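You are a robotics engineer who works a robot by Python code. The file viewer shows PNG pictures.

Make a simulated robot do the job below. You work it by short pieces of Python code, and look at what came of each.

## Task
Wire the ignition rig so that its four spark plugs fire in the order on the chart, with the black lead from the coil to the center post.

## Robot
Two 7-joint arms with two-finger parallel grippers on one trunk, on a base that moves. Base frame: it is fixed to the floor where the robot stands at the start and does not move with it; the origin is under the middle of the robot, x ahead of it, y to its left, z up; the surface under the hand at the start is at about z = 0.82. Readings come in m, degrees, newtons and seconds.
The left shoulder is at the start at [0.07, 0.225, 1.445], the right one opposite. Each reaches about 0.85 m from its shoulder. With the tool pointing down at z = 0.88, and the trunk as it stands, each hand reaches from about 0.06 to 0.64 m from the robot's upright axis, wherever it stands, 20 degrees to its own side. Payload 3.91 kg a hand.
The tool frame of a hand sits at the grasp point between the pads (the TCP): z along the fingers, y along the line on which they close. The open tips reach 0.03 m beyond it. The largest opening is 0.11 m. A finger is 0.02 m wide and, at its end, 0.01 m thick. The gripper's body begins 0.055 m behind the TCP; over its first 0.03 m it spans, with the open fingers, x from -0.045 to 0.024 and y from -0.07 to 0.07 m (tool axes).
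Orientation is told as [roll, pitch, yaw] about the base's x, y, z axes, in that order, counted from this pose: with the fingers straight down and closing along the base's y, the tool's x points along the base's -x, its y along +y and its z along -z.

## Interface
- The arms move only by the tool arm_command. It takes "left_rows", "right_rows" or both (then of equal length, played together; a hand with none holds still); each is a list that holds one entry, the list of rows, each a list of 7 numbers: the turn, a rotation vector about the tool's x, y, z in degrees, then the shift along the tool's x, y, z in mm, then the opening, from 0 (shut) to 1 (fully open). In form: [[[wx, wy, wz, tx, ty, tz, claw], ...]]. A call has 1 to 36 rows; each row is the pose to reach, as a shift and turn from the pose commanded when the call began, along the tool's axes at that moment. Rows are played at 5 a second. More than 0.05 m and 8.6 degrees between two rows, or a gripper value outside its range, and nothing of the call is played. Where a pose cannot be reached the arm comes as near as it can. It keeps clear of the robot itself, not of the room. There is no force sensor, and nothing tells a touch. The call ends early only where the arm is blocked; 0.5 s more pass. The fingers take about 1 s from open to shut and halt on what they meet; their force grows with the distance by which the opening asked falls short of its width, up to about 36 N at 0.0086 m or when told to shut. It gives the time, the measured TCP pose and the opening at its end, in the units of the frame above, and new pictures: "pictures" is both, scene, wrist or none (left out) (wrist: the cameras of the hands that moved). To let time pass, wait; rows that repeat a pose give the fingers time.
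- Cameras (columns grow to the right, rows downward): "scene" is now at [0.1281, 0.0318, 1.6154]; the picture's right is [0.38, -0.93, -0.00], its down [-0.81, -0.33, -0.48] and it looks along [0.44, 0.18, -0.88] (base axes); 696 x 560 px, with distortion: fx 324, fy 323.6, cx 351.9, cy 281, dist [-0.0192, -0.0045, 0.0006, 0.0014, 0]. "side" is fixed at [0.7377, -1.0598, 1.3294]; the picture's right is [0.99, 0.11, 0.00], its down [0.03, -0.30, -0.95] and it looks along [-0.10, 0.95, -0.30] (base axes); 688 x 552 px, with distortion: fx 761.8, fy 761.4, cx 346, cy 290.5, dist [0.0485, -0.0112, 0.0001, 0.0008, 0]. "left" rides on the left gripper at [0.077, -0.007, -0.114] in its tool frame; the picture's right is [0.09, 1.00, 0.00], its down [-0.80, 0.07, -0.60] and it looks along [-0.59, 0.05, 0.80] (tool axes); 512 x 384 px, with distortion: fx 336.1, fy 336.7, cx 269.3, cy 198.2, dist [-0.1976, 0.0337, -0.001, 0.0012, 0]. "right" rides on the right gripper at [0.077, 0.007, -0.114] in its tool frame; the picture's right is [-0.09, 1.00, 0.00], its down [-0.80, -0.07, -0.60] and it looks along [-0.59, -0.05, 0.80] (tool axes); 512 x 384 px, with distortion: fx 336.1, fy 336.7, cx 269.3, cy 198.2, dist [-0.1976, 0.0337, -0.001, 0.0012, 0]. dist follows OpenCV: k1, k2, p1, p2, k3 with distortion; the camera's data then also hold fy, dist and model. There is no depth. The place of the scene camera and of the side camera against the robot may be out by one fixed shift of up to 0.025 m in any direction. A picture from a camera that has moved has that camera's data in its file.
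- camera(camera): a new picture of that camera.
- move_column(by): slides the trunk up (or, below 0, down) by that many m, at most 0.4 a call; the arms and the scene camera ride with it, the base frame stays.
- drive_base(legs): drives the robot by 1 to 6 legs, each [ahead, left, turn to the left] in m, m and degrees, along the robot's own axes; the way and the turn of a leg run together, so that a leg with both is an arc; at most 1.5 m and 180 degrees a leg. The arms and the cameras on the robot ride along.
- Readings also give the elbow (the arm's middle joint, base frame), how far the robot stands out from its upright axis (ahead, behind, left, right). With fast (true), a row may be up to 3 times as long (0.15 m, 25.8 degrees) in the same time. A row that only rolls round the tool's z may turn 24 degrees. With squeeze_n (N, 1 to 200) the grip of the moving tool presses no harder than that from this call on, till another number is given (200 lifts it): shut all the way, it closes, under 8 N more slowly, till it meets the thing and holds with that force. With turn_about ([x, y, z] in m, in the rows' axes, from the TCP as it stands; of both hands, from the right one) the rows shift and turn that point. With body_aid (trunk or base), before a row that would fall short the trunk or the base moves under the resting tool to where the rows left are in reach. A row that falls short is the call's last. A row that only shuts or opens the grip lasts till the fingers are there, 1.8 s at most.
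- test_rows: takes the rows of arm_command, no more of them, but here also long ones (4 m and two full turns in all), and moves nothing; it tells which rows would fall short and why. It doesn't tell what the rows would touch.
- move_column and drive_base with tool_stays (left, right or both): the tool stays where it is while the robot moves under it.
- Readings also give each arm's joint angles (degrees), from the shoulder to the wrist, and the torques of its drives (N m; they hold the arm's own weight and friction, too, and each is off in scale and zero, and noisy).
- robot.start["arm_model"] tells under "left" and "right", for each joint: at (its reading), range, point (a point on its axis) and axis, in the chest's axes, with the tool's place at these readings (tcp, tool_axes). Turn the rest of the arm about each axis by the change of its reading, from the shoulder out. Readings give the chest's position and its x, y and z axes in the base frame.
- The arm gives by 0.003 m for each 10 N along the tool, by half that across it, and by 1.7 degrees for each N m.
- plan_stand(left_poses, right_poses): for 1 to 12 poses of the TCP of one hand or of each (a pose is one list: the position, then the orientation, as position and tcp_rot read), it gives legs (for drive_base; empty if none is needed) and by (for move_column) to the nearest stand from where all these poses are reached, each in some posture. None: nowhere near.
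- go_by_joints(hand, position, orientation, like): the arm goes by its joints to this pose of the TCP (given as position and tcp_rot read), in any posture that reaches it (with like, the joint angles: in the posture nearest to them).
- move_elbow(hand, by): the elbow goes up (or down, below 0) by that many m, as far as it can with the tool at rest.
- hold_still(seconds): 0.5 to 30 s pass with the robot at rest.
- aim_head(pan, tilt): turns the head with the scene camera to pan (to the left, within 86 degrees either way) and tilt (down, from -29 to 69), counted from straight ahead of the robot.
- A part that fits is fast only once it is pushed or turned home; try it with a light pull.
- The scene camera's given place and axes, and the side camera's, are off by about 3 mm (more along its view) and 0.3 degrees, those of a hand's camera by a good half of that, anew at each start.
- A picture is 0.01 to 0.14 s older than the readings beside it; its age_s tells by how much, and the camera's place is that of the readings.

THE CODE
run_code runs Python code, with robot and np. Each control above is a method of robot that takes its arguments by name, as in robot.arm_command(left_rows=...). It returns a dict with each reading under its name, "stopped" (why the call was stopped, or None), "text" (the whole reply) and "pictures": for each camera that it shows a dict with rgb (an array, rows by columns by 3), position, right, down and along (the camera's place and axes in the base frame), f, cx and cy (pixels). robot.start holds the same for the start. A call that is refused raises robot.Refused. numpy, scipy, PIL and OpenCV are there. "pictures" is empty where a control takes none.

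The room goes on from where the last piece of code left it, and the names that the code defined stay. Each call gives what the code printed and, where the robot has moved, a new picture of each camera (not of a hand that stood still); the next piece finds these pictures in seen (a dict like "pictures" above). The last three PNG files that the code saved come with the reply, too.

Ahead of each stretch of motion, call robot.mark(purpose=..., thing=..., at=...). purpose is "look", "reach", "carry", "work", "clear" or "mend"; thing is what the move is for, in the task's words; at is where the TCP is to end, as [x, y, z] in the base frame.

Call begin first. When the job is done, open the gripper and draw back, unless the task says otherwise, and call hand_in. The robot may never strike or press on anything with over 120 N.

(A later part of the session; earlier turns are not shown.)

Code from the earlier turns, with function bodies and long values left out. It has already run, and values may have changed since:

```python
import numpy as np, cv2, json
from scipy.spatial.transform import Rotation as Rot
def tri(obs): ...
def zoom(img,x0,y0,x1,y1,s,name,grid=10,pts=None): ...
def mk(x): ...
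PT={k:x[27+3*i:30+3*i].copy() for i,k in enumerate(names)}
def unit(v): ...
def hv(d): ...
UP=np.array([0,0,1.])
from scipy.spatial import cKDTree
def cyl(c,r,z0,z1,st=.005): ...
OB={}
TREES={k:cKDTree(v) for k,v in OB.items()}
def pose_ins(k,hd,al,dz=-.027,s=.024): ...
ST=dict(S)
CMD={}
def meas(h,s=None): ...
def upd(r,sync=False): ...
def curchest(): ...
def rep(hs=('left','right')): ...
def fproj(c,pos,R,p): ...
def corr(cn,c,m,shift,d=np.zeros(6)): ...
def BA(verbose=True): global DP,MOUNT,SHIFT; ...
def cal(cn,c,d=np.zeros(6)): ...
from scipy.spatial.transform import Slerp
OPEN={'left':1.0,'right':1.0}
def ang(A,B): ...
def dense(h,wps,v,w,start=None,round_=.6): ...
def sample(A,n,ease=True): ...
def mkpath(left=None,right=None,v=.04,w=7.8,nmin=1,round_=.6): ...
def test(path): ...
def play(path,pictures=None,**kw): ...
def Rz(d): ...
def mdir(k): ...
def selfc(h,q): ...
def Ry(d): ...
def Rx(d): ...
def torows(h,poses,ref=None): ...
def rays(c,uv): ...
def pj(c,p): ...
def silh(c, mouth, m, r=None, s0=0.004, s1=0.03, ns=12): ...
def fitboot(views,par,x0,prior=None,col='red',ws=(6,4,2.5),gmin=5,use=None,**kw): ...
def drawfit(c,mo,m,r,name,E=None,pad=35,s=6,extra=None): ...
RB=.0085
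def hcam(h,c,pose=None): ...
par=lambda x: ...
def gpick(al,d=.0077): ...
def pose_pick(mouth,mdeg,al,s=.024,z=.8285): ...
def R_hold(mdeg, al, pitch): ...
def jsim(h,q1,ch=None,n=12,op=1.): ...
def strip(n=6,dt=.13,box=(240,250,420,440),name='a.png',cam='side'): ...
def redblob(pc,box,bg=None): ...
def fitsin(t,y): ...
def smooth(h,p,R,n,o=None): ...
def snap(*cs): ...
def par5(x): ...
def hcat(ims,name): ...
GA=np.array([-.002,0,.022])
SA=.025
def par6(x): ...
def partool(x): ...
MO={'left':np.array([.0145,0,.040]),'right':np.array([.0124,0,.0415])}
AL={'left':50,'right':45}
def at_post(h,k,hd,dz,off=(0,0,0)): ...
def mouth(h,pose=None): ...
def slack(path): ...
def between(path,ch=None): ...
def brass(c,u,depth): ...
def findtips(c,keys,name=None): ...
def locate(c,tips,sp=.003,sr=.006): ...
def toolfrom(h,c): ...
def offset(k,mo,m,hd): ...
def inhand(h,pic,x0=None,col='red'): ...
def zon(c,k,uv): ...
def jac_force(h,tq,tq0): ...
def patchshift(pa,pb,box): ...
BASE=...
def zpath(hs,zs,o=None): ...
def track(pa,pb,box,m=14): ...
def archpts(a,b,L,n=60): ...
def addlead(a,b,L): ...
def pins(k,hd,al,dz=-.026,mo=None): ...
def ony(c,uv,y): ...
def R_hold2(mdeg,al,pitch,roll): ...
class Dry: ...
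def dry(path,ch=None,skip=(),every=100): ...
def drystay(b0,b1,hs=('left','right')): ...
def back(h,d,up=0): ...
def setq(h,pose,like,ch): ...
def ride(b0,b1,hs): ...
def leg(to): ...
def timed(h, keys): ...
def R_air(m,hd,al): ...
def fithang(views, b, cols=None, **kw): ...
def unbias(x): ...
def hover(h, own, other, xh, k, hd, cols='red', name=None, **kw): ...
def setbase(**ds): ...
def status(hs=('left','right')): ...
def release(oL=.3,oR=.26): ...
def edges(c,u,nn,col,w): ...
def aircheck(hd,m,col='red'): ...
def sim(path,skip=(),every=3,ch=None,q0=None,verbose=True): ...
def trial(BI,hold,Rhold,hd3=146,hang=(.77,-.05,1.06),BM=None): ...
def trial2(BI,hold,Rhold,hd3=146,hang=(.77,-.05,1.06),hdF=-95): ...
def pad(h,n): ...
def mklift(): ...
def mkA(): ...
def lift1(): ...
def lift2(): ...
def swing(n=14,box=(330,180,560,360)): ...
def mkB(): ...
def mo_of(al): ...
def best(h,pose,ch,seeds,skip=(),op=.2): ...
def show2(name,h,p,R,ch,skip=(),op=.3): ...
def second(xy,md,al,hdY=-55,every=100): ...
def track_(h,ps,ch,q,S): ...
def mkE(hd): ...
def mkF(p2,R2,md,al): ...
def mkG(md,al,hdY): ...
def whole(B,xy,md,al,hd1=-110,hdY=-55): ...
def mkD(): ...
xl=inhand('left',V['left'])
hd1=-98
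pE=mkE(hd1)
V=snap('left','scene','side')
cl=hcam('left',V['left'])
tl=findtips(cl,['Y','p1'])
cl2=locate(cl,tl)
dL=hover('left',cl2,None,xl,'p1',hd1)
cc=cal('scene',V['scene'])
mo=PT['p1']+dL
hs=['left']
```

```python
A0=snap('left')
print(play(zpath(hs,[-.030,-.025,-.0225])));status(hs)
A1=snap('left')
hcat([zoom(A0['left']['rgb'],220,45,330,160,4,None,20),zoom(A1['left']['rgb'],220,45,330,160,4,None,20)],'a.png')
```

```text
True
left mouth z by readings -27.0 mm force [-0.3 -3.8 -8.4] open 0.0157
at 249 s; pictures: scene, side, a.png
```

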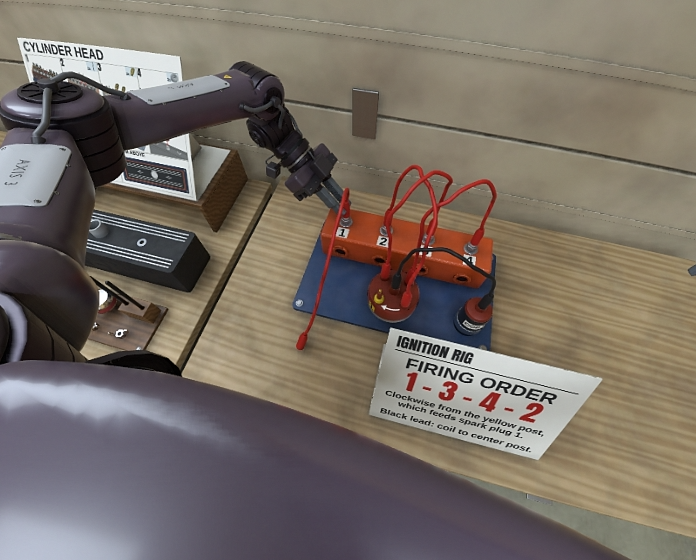

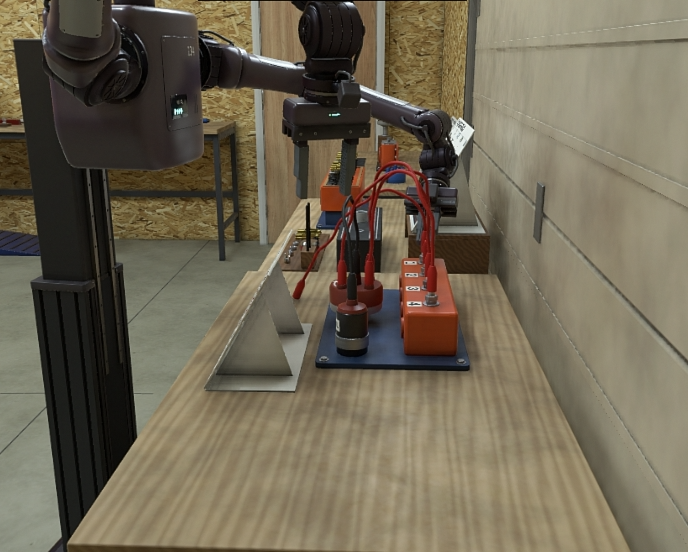

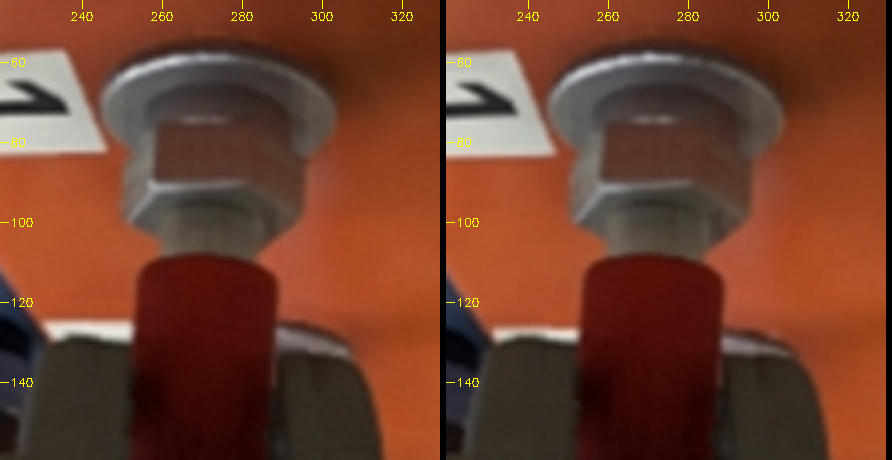

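```python
robot.mark(purpose='clear',thing='red lead on plug 1',at=[float(v) for v in back('left',.05)[0]])
p={'left':zpath(['left'],[-.0265])['left']+zpath(['left'],[-.0265],.34)['left']}
print(play(p));rep(hs)
V=snap('scene','side');cc=cal('scene',V['scene']);cs=cal('side',V['side'])
hcat([zoom(cc['rgb'],280,305,330,360,10,None,10),zoom(cs['rgb'],280,255,330,310,10,None,10)],'a.png')
zoom(cs['rgb'],280,150,460,310,5,'b.png',20);
```

```text
True
t 249.8 base [0.1581, 0.3513, -4.7] chest [0.1618, 0.3513, 1.3221]
left [0.743, 0.5481, 0.9748] [0.0, -45.2, -98.0] open 0.0372 q [78.2, 45.8, -98.1, 59.4, -60.2, 45.3, 15.8] elbow [0.4809, 0.7517, 1.2757] cmd-meas mm [ 0.5 -0.8 -0.1]
at 250 s; pictures: scene, left, side, a.png, b.png
```

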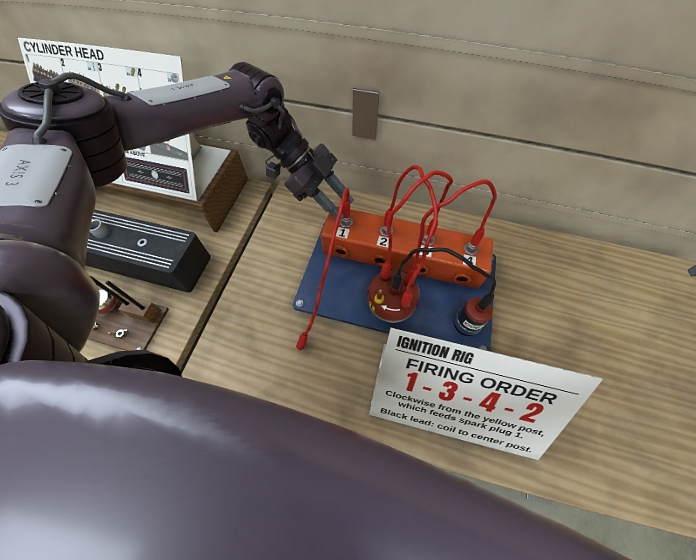

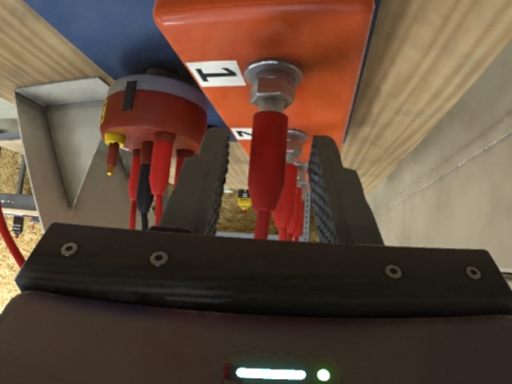

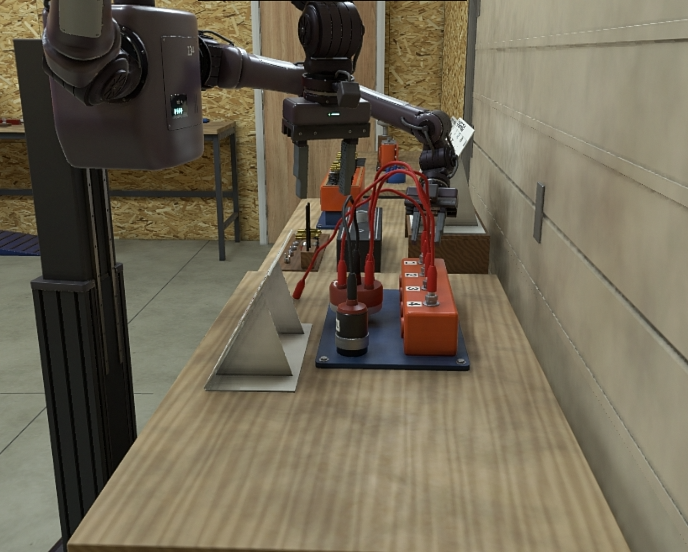

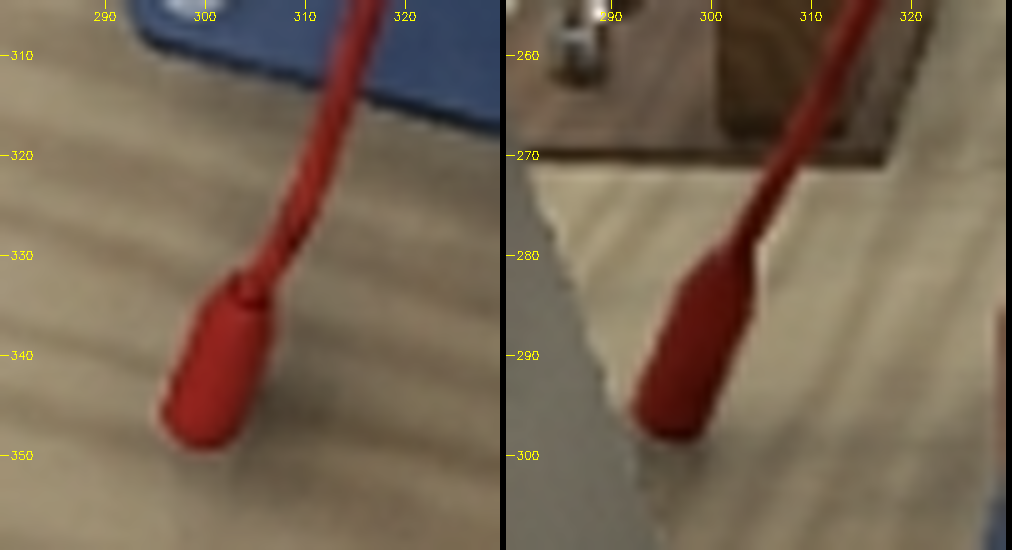

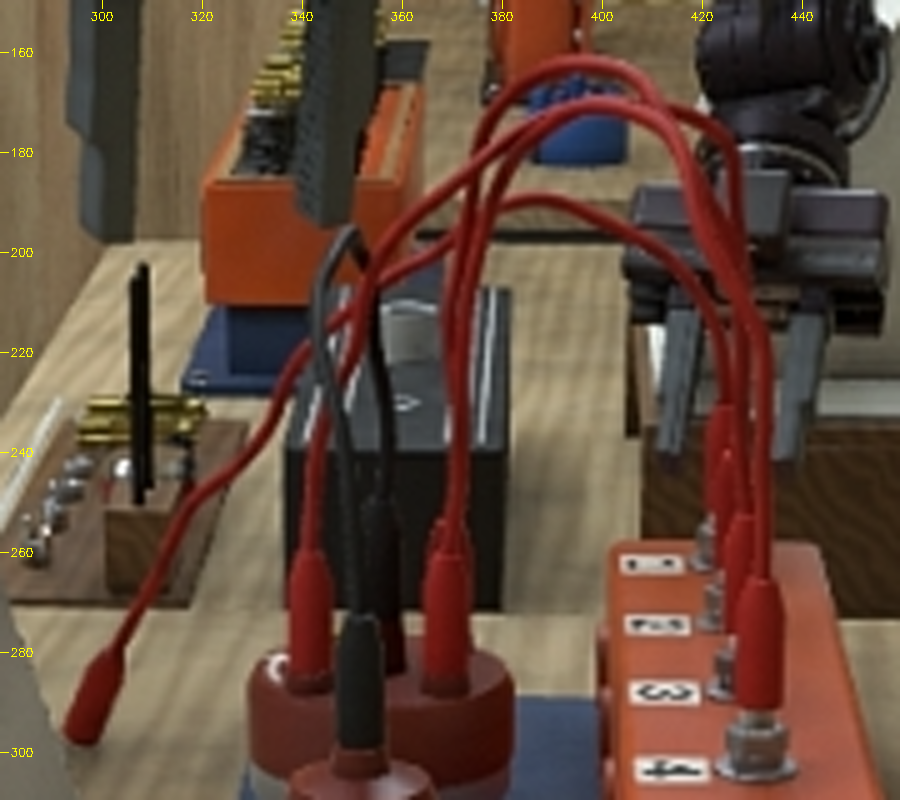

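```python
b,e=tri([(cc,(299.8,345.3)),(cs,(295.9,296.6))]);nk,e2=tri([(cc,(305,333.5)),(cs,(302.9,279.5))]);print(b,e,nk,e2,np.linalg.norm(b-nk),unit(b-nk))
m0=unit(b-nk)
xf,D=fitboot([cc,cs],par5,[*b,-m0[0]/m0[2],-m0[1]/m0[2]],np.array([.005,.005,.005,.1,.1]),ws=(3,2,2))
mo,m,_=par5(xf);print(mo,m,np.degrees(np.arccos(-m[2])),np.degrees(np.arctan2(m[1],m[0])))
hcat([drawfit(c,*par5(xf),None,pad=15,s=10) for c in(cc,cs)],'a.png')
def ony_(c,uv,y): return ony(c,uv,y)
cab=np.array([ony(cs,uv,y) for uv,y in[((303,279),.53),((317,251),.526),((331,237),.526),((341,218),.526),((365,200),.527),((386,189),.527),((405,196),.527),((420,208),.527),((424,230),.527)]]);print(np.round(cab,3))
zoom(cc['rgb'],280,170,380,360,4,'b.png',20,pj(cc,cab));
from scipy.interpolate import interp1d
OB['wA']=interp1d(np.arange(len(cab)),cab,axis=0)(np.linspace(.4,len(cab)-1,70));TREES['wA']=cKDTree(OB['wA'])
k='p1';OB[k]=np.vstack([cyl(PT[k],.0085,PT[k][2]-.026,PT[k][2]+.010,.003),cyl(PT[k],.0065,PT[k][2]+.010,PT[k][2]+.021,.003)]);TREES[k]=cKDTree(OB[k])
```

```text
[0.4567 0.5373 0.8235] [array([ 0., -0.]), array([-0.,  0.])] [0.4739 0.5263 0.8665] [array([ 0. , -0.6]), array([-0.5,  0.2])] 0.04759496029957316 [-0.3618  0.2305 -0.9033]
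fit [ 0.4554  0.5372  0.8242 -0.4446  0.2456] n [31, 31] med res px 0.11
[0.4554 0.5372 0.8242] [-0.3964  0.219  -0.8916] 26.925819835938032 151.0809035416478
[[0.475 0.53  0.867]
 [0.507 0.526 0.932]
 [0.538 0.526 0.964]
 [0.56  0.526 1.006]
 [0.611 0.527 1.046]
 [0.655 0.527 1.069]
 [0.695 0.527 1.055]
 [0.727 0.527 1.03 ]
 [0.736 0.527 0.984]]
at 250 s; pictures: a.png, b.png
```

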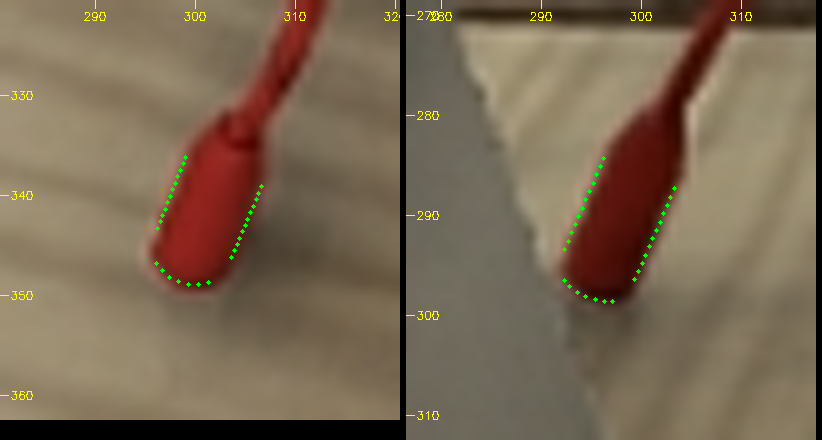

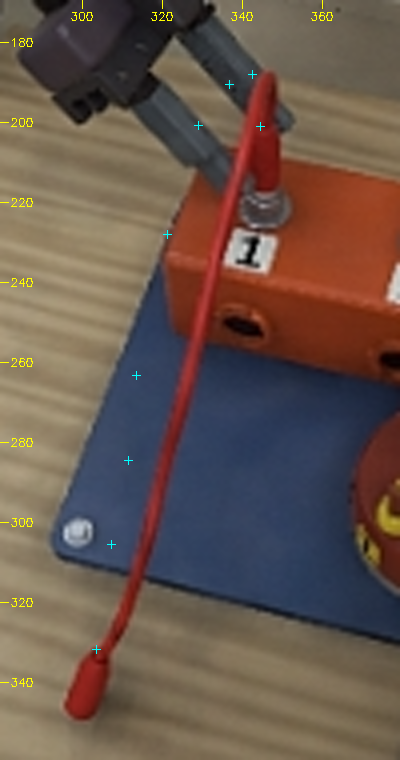

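```python
OB['wA'][:,1]-=.012*np.sin(np.linspace(0,np.pi,70));TREES['wA']=cKDTree(OB['wA'])
ALY=48
def gpose(mo,m,hd,al=ALY):
    R=R_air(m,hd,al);return mo-m*SA-R@GA,R
def mkF(pg,Rg):
    Rm=Slerp([0,1],Rot.from_matrix([CMD['left'][1],Rg]))
    return mkpath(left=[back('left',.05),(np.array([.66,.615,1.02]),Rm(.45).as_matrix(),.38),(np.array([.52,.59,.975]),Rm(.9).as_matrix(),.42),(pg-Rg[:,2]*.05,Rg,.42)],v=.032)
def mkG(hdY):
    hy=at_post('left','Y',hdY,.02);p2,R2=CMD['left'];Rm=Slerp([0,1],Rot.from_matrix([R2,hy[1]]))
    return mkpath(left=[(p2+[.008,-.004,.04],Rm(.1).as_matrix()),(np.array([.515,.485,.985]),Rm(.7).as_matrix()),(hy[0]+[-.014,.018,.02],hy[1]),hy],v=.022,w=6.5)
for hd,hdY in((-85,-55),(-65,-55),(-50,-50)):
  print('====',hd,hdY)
  with Dry():
    pg,Rg=gpose(mo,m,hd);print(pg,Rg[:,2],Rg[:,1])
    dry(mkF(pg,Rg),None,('p1',),every=4 if hd==-65 else 100)
    dry(mkpath(left=[(pg,Rg,.42)],v=.015))
    AL['left']=ALY;a=np.radians(ALY);MO['left']=GA+SA*np.array([np.cos(a),0,np.sin(a)]);OPEN['left']=.15
    dry(mkG(hdY),None,('table','wA'),every=4 if hd==-65 else 100)
    dry(mkpath(left=[(*at_post('left','Y',hdY,-.026),.26)]),None,('wA','Y'))
```

```text
==== -85 -55
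[0.4704 0.5442 0.8639] [-0.2592 -0.4912 -0.8316] [ 0.923   0.1276 -0.3631]
   l 13 [0.483 0.569 0.906] [  68.   75. -103.  110.  -54.   17.   49.] e0.000 [0.36 0.84 1.28] [('h:wA', 0.028), ('h:table', 0.045)]
left worst ('h:wA', 0.017, 0) ('a:poster', 0.069, 4) self 0.109 err (0.0, 13)
   l 4 [0.47  0.544 0.864] [  62.   69. -105.  107.  -47.   13.   50.] e0.000 [0.37 0.83 1.26] [('h:table', 0.003), ('h:wA', 0.011)]
left worst ('h:table', 0.003, 4) ('a:wA', 0.074, 4) self 0.108 err (0.0, 4)
   l 12 [0.568 0.416 1.001] [ 67.  69. -96. 131. -28. -23.  79.] e0.000 [0.38 0.83 1.27] [('h:C', 0.021), ('h:wC', 0.025)]
left worst ('h:C', 0.021, 12) ('a:wNR', 0.141, 12) self 0.095 err (0.0, 12)
   l 1 [0.568 0.416 0.955] [  62.   66. -100.  125.  -19.  -24.   72.] e0.000 [0.39 0.82 1.25] [('h:FL', 0.016), ('h:C', 0.018)]
left worst ('h:FL', 0.016, 1) ('a:chart', 0.12, 1) self 0.093 err (0.0, 1)
==== -65 -55
[0.4653 0.5426 0.8657] [-0.0495 -0.4229 -0.9048] [ 0.8544  0.4513 -0.2577]
   l 4 [0.674 0.609 1.017] [ 80.  66. -92.  83. -66.  33.  32.] e0.000 [0.41 0.82 1.3 ] [('h:wA', 0.066), ('h:block', 0.075)]
   l 8 [0.56  0.597 0.988] [ 73.  82. -92. 112. -59.  17.  57.] e0.000 [0.33 0.86 1.3 ] [('h:wA', 0.047), ('h:block', 0.107)]
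   l 12 [0.474 0.567 0.918] [  64.   84. -100.  123.  -47.    1.   67.] e0.000 [0.31 0.86 1.3 ] [('h:wA', 0.029), ('h:table', 0.06)]
   l 13 [0.468 0.564 0.911] [  63.   83. -100.  123.  -46.   -1.   67.] e0.000 [0.31 0.86 1.29] [('h:wA', 0.027), ('h:table', 0.052)]
left worst ('h:wA', 0.017, 0) ('a:poster', 0.073, 3) self 0.103 err (0.0, 13)
   l 4 [0.465 0.543 0.866] [  58.   75. -103.  118.  -39.   -4.   66.] e0.000 [0.34 0.85 1.27] [('h:table', 0.007), ('h:wA', 0.014)]
left worst ('h:table', 0.007, 4) ('a:wA', 0.085, 4) self 0.101 err (0.0, 4)
   l 4 [0.494 0.512 0.945] [ 63.  83. -99. 130. -37.  -8.  71.] e0.000 [0.32 0.86 1.29] [('h:cap', 0.1), ('h:Y', 0.108)]
   l 8 [0.533 0.462 1.001] [ 66.  80. -95. 136. -31. -17.  77.] e0.000 [0.33 0.85 1.29] [('h:Y', 0.057), ('h:FL', 0.076)]
   l 12 [0.568 0.416 1.001] [ 66.  69. -95. 131. -28. -23.  79.] e0.000 [0.38 0.83 1.27] [('h:C', 0.021), ('h:wC', 0.025)]
left worst ('h:C', 0.021, 12) ('a:wNR', 0.141, 12) self 0.095 err (0.0, 12)
   l 1 [0.568 0.416 0.955] [ 60.  66. -98. 125. -19. -24.  71.] e0.000 [0.39 0.82 1.25] [('h:FL', 0.016), ('h:C', 0.018)]
left worst ('h:FL', 0.016, 1) ('a:chart', 0.12, 1) self 0.092 err (0.0, 1)
==== -50 -50
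[0.4619 0.5402 0.8666] [ 0.0904 -0.3249 -0.9414] [ 0.7343  0.6603 -0.1574]
   l 13 [0.457 0.556 0.914] [  59.   85. -100.  131.  -41.  -16.   80.] e0.000 [0.3  0.86 1.3 ] [('h:wA', 0.028), ('h:table', 0.057)]
left worst ('h:wA', 0.017, 0) ('a:poster', 0.075, 3) self 0.098 err (0.0, 13)
   l 4 [0.462 0.54  0.867] [  55.   77. -103.  124.  -34.  -19.   78.] e0.000 [0.34 0.85 1.27] [('h:table', 0.01), ('h:wA', 0.016)]
left worst ('h:table', 0.01, 4) ('a:wA', 0.093, 4) self 0.096 err (0.0, 4)
   l 12 [0.567 0.415 1.001] [ 64.  68. -94. 132. -27. -29.  83.] e0.000 [0.38 0.83 1.26] [('h:C', 0.021), ('h:wC', 0.026)]
left worst ('h:C', 0.021, 12) ('a:chart', 0.139, 12) self 0.093 err (0.0, 12)
   l 1 [0.567 0.415 0.955] [ 58.  65. -98. 127. -17. -29.  74.] e0.000 [0.39 0.82 1.25] [('h:FL', 0.017), ('h:C', 0.019)]
left worst ('h:FL', 0.017, 1) ('a:chart', 0.113, 1) self 0.09 err (0.0, 1)
at 250 s; pictures: none, as the robot has not moved
```

```python
hd=-60;hdY=-55
pg,Rg=gpose(mo,m,hd)
pF=mkF(pg,Rg);t=test(pF)
if 'every row' in t:
    robot.mark(purpose='reach',thing='free boot of the lead on plug 1',at=[float(v) for v in pg])
    print(play(pF));rep(hs)
    V=snap('left','scene','side');cl=hcam('left',V['left']);cc=cal('scene',V['scene']);cs=cal('side',V['side'])
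    x1,D=fitboot([cl],par5,xf,np.array([.005,.005,.005,.03,.03]),ws=(10,6,4,2.5))
    x2,D=fitboot([cs],par5,xf,np.array([.002,.002,.002,.03,.03]),ws=(3,2))
    hcat([drawfit(cl,*par5(x1),None,pad=40,s=4),drawfit(cs,*par5(x2),None,pad=20,s=8)],'a.png')
```

```text
TEST every row is in reach
True
t 253.8 base [0.1581, 0.3513, -4.7] chest [0.1617, 0.3509, 1.3231]
left [0.4632, 0.5621, 0.9122] [-13.9, -19.1, -52.7] open 0.0457 q [57.6, 85.2, -97.0, 127.5, -43.4, -6.4, 70.8] elbow [0.3048, 0.8608, 1.2972] cmd-meas mm [ 1.  -0.5 -0.2]
fit [ 0.4574  0.5394  0.8264 -0.4366  0.2445] n [31] med res px 0.1
fit [ 0.4557  0.5374  0.8245 -0.4327  0.2447] n [31] med res px 0.09
at 254 s; pictures: scene, left, side, a.png
```

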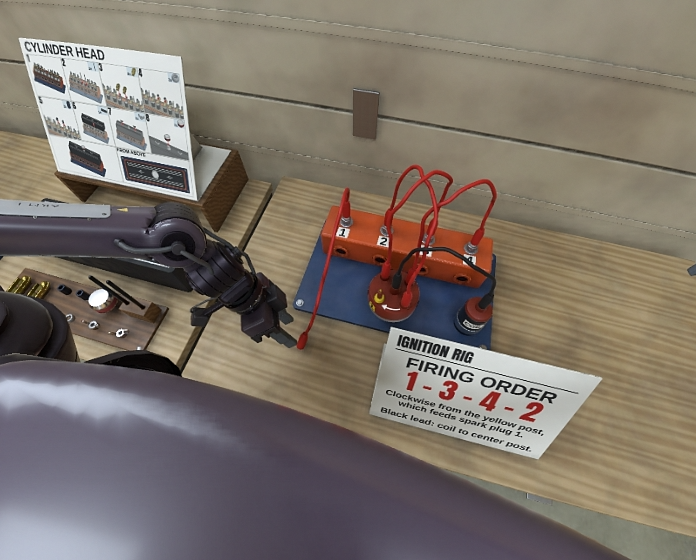

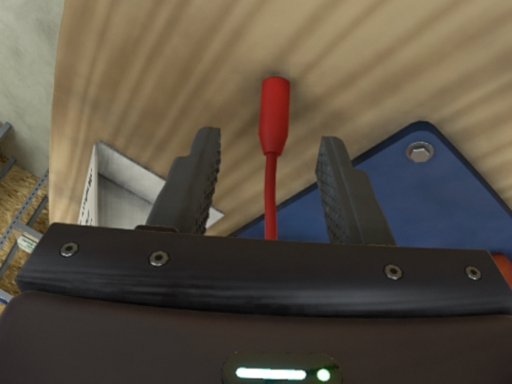

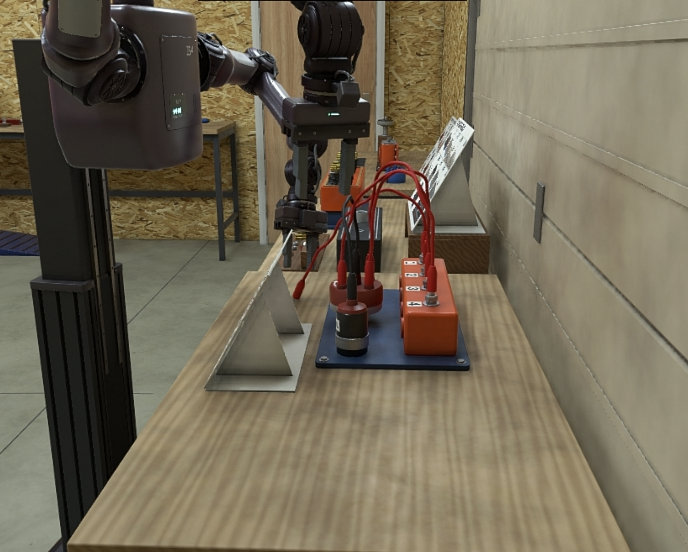

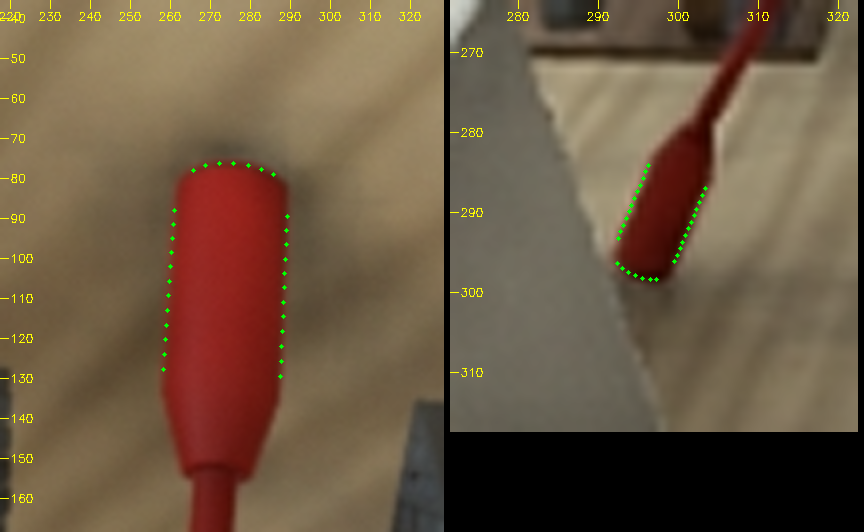

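```python
mo1,m,_=par5(x1);los=unit(mo1-cl['position']);mo=mo1+los*((.8242-mo1[2])/los[2]);print(mo,m)
pg,Rg=gpose(mo,m,hd)
p=mkpath(left=[(pg,Rg,.36)],v=.014);sim(p,every=100)
print(play(p));rep(hs);d=aircheck(hd,m)
```

```text
[0.4579 0.5378 0.8242] [-0.3904  0.2186 -0.8943]
   l 5 [0.466 0.543 0.866] [  54.   76. -100.  120.  -37.   -9.   69.] e0.000 [0.34 0.85 1.27] [('h:table', 0.008), ('h:wA', 0.015)]
left worst ('h:table', 0.008, 5) ('a:wA', 0.087, 5) self 0.1 err (0.0, 5)
True
t 255.5 base [0.1581, 0.3513, -4.7] chest [0.1615, 0.3506, 1.3268]
left [0.4652, 0.5424, 0.8665] [-13.6, -19.1, -52.8] open 0.0405 q [54.3, 76.3, -101.4, 120.3, -36.3, -10.2, 69.0] elbow [0.3399, 0.8495, 1.2719] cmd-meas mm [ 1.2  0.1 -0.4]
fit [ 0.4559  0.5403  0.8262 -0.4407  0.2447] n [31] med res px 0.09
boot minus wanted, mm: depth -3.1 lat -0.5 z 2.0
at 255 s; pictures: scene, left, side, a.png
```

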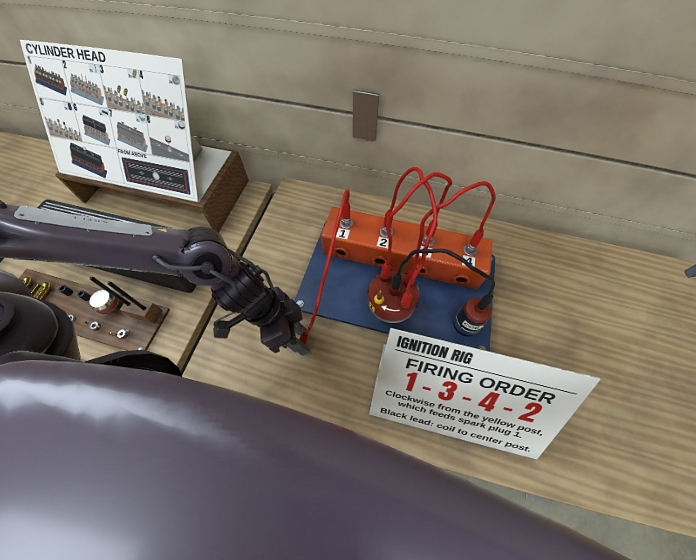

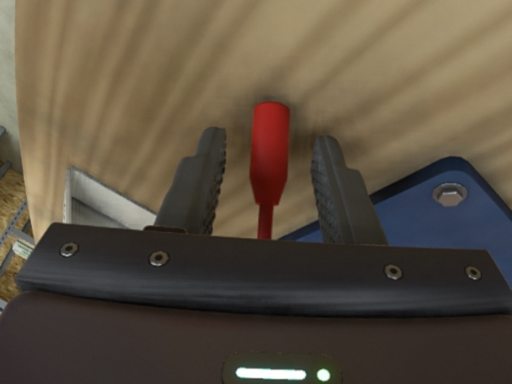

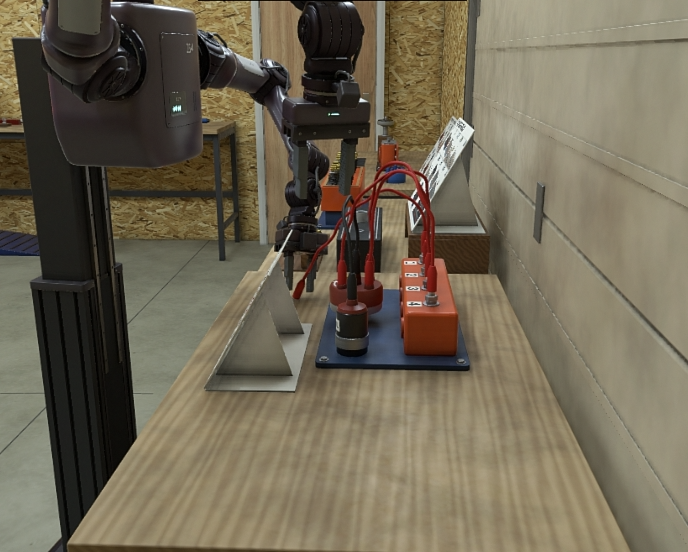

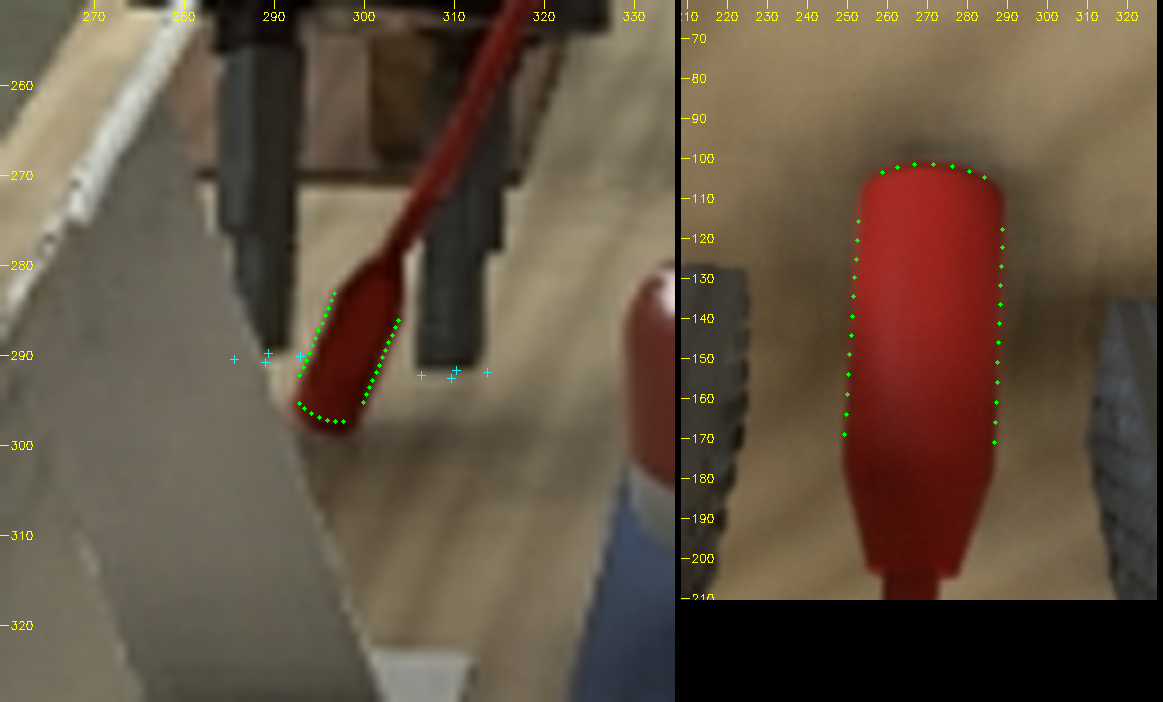

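```python
print(play({'left':[(*CMD['left'],0.0)]}));rep(hs)
AL['left']=ALY;a=np.radians(ALY);MO['left']=GA+SA*np.array([np.cos(a),0,np.sin(a)])
V=snap('left');xl=inhand('left',V['left']);print(MO['left'],unbias(xl))
ok=.0145<ST['left_opening']<.0175 and np.linalg.norm(unbias(xl)-MO['left'])<.004
if ok:
    MO['left']=(MO['left']+unbias(xl)*[1,0,1])/2
    pG=mkG(hdY);t=test(pG)
    if 'every row' in t:
        robot.mark(purpose='carry',thing='red lead to the yellow post',at=[float(v) for v in pG['left'][-1][0]])
        print(play(pG));rep(hs)
        V=snap('left','scene','side');cl=hcam('left',V['left']);cc=cal('scene',V['scene']);cs=cal('side',V['side'])
        zoom(cl['rgb'],0,0,512,250,2,'a.png',50,pj(cl,np.array([PT[k] for k in('Y',)])));
```

```text
True
t 256.4 base [0.1581, 0.3513, -4.7] chest [0.1614, 0.3507, 1.3268]
left [0.4652, 0.5421, 0.867] [-13.7, -19.0, -52.8] open 0.0166 q [54.4, 76.3, -101.3, 120.3, -36.4, -10.2, 69.2] elbow [0.3399, 0.8495, 1.2719] cmd-meas mm [ 1.2  0.4 -0.9]
fit [ 0.0173 -0.0009  0.0375 48.0442 -0.0056] n [23] med res px 0.05
[0.0147 0.     0.0406] [ 0.0169 -0.0009  0.0385]
TEST every row is in reach
True
t 259.5 base [0.1581, 0.3513, -4.7] chest [0.1619, 0.35, 1.3232]
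left [0.5682, 0.4143, 1.0023] [-0.1, -42.1, -54.7] open 0.0166 q [66.7, 68.5, -96.2, 131.7, -27.4, -24.6, 79.6] elbow [0.3822, 0.8323, 1.2729] cmd-meas mm [ 0.8  0.5 -1.2]
at 260 s; pictures: scene, left, side, a.png
```

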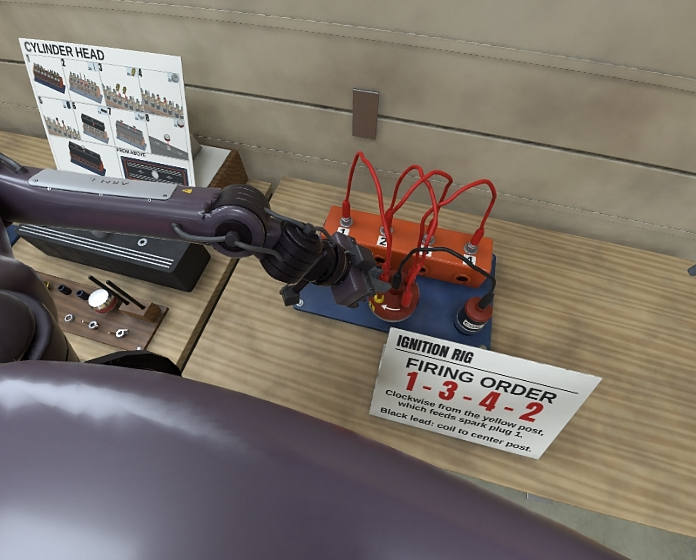

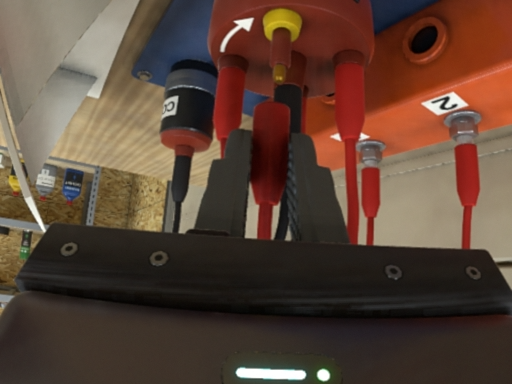

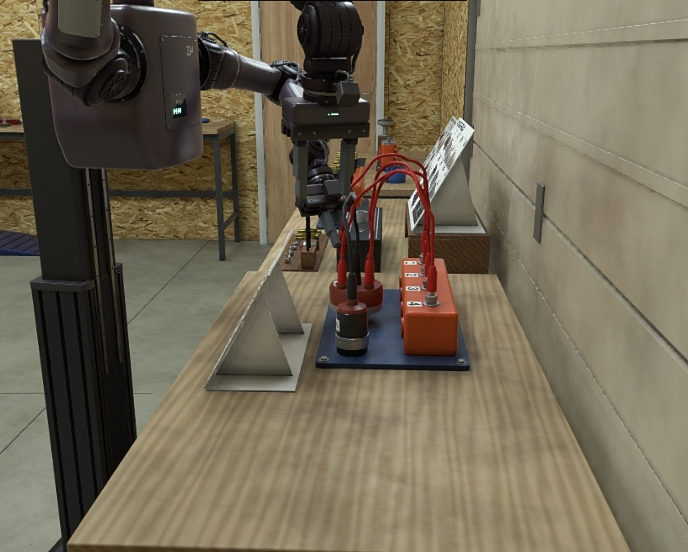

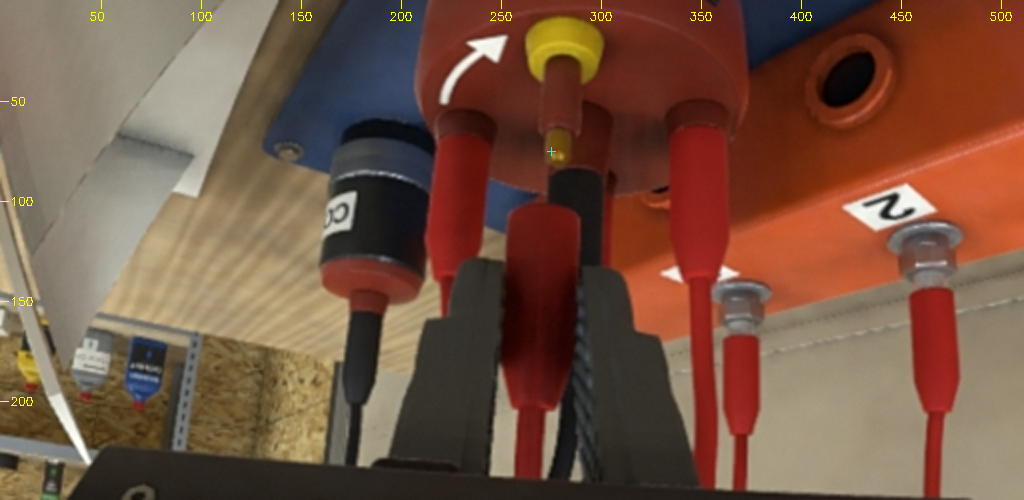

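```python
tl=findtips(cl,['Y'])
ks=['FLN','p2N','p3N','coilN','NRN'];U=pj(cl,np.array([PT[k] for k in ks]));print(U)
hcat([zoom(cl['rgb'],int(u[0])-14,int(u[1])-16,int(u[0])+16,int(u[1])+14,8,None,5,u) for u in U],'a.png')
mo0=mouth('left')[0]
hcat([zoom(cl['rgb'],255,55,305,115,7,None,10,np.array([tl['Y']])),zoom(cc['rgb'],360,265,400,310,12,None,5,pj(cc,np.array([PT['Y'],mo0,mo0+UP*.047,PT['Y']-UP*.026,PT['NRN'],PT['FLN']])))],'b.png')
print(pj(cc,np.array([PT['Y'],mo0,mo0+hv(hdY)*.002])))
```

```text
Y [275.2  75.3] [279.   73.3] area 1.81
[[347.22   139.5632]
 [468.1425 205.3929]
 [369.3022 217.1748]
 [176.6401 201.3525]
 [221.9643 139.7915]]
[[379.4514 290.1439]
 [380.2838 285.3611]
 [381.2831 285.0897]]
at 260 s; pictures: a.png, b.png
```

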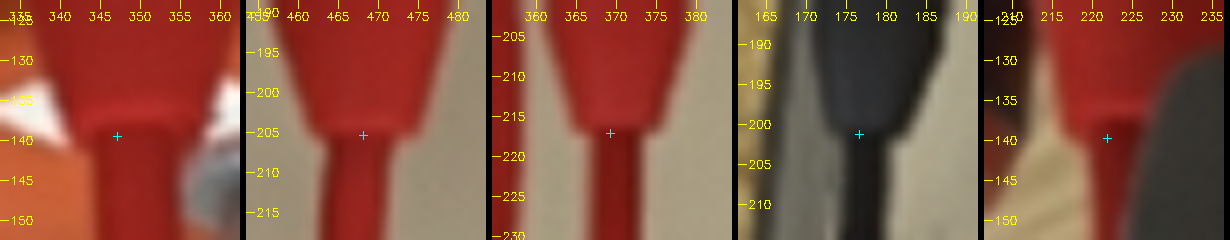

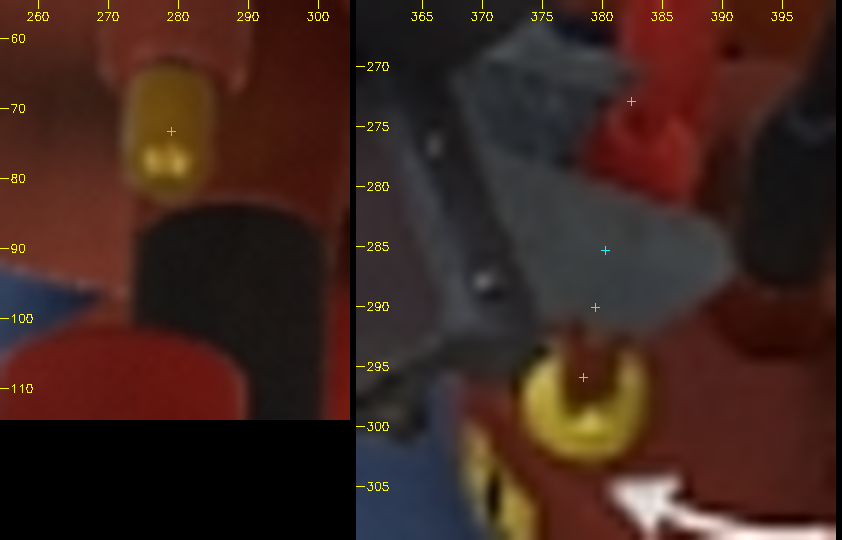

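```python
tl.update(FLN=np.array([349.7,138.8]),p2N=np.array([468.2,205.7]),p3N=np.array([370.1,217.1]),coilN=np.array([177.6,201.3]))
cl2=locate(cl,tl)
dL=hover('left',cl2,None,xl,'Y',hdY)
p_,R_=toolfrom('left',cl2);mo_fit=p_+R_@partool(xl)[0];los=unit(mo_fit-cl2['position'])
ims=[]
for s in(0,.002,.004):
    mo_=mo_fit+los*s;offset('Y',mo_,-UP,hdY)
    u=silh(cc,mo_,-UP,RB,s0=.020,s1=.031,ns=3)[0][:6]
    ims.append(zoom(cc['rgb'],370,265,395,305,14,None,5,np.vstack([u,pj(cc,np.array([mo_+UP*.047,PT['Y']-UP*.027,PT['Y']-UP*.034]))])))
hcat(ims,'a.png')
hcat([zoom(cs['rgb'],320,215,365,275,10,None,5,pj(cs,np.array([mo_fit,mo_fit+UP*.047,mo_fit+los*.003,PT['NRN'],PT['CN']])))],'b.png')
```

```text
locate [-1.8 -1.2  2.1] [0.15 0.34 0.26] sd [0.7 0.6 1. ] {'Y': [-0.2, 0.8], 'FLN': [-0.1, -0.0], 'p2N': [0.6, -0.4], 'p3N': [-0.1, 0.2], 'coilN': [-0.1, -0.4]}
Y mouth-tip mm: xyz [-2.5 -1.2 21.2] depth -0.5 lat -2.7 tilt deg depth -0.3 lat -0.5
Y mouth-tip mm: xyz [-3.9  0.8 21.7] depth -2.9 lat -2.7 tilt deg depth 0.0 lat 0.0
Y mouth-tip mm: xyz [-2.8 -0.6 20.8] depth -1.1 lat -2.6 tilt deg depth 0.0 lat 0.0
Y mouth-tip mm: xyz [-1.7 -2.  19.9] depth 0.7 lat -2.5 tilt deg depth 0.0 lat 0.0
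at 260 s; pictures: a.png, b.png
```

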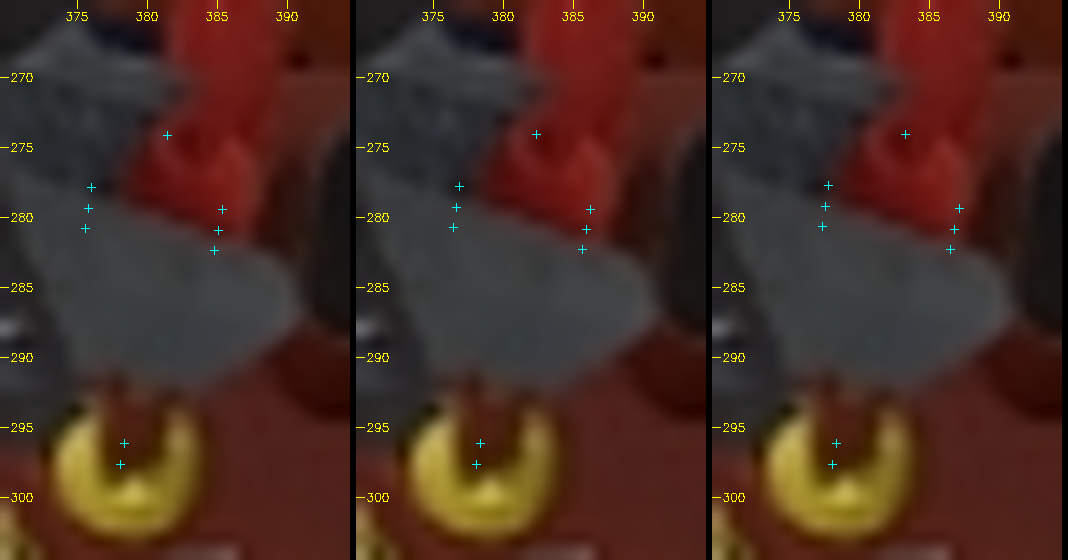

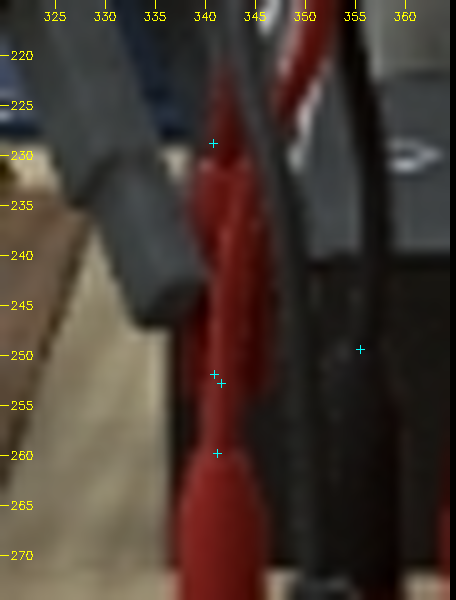

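```python
setbase(left=np.array([-.0020,-.0016,.0202]))
robot.mark(purpose='work',thing='red lead on the yellow post',at=[float(v) for v in BASE['left'][0]+UP*-.027])
print(play(zpath(hs,[.015,.009,.004,-.001,-.007,-.013,-.019,-.024,-.028,-.031,-.034])));status(hs);rep(hs)
```

```text
True
left mouth z by readings -27.3 mm force [ 0.8  1.5 14.8] open 0.0166
t 262.1 base [0.1581, 0.3513, -4.7] chest [0.1589, 0.3513, 1.322]
left [0.5697, 0.4166, 0.9548] [0.1, -42.6, -54.9] open 0.0166 q [60.1, 66.0, -99.0, 125.6, -17.6, -24.2, 70.5] elbow [0.3859, 0.8247, 1.2512] cmd-meas mm [ 1.3 -0.2 -7.9]
at 262 s; pictures: scene, left, side
```

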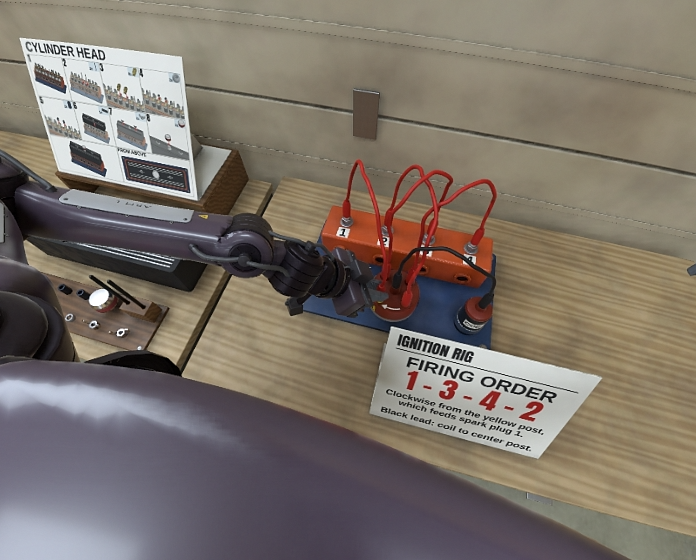

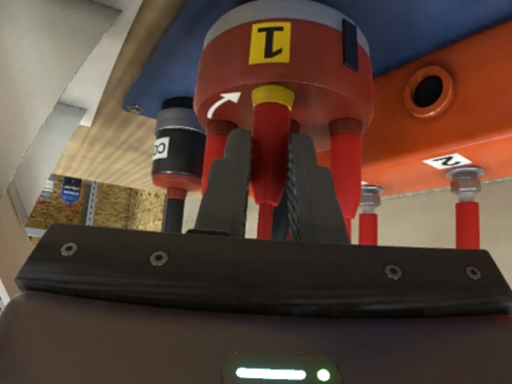

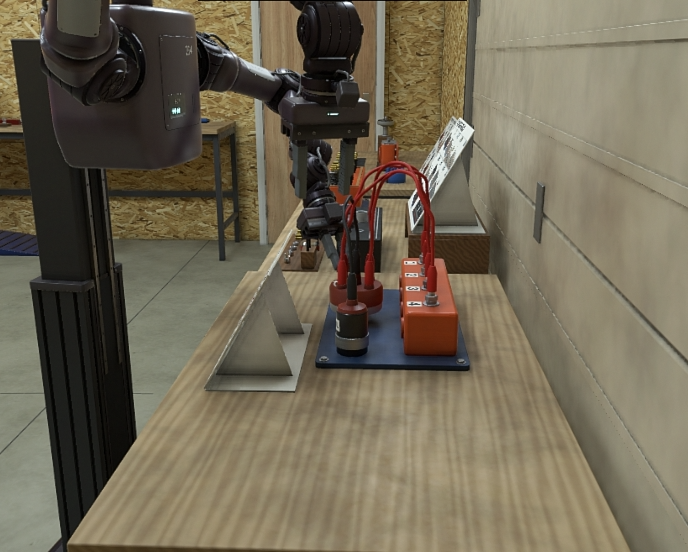

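```python
A0=snap('left')
print(play(zpath(hs,[-.030,-.025,-.0225])));status(hs)
A1=snap('left')
hcat([zoom(A0['left']['rgb'],220,65,330,160,4,None,20),zoom(A1['left']['rgb'],220,65,330,160,4,None,20)],'a.png')
```

```text
True
left mouth z by readings -27.0 mm force [ 0.9  0.4 -7.8] open 0.0166
at 263 s; pictures: scene, side, a.png
```

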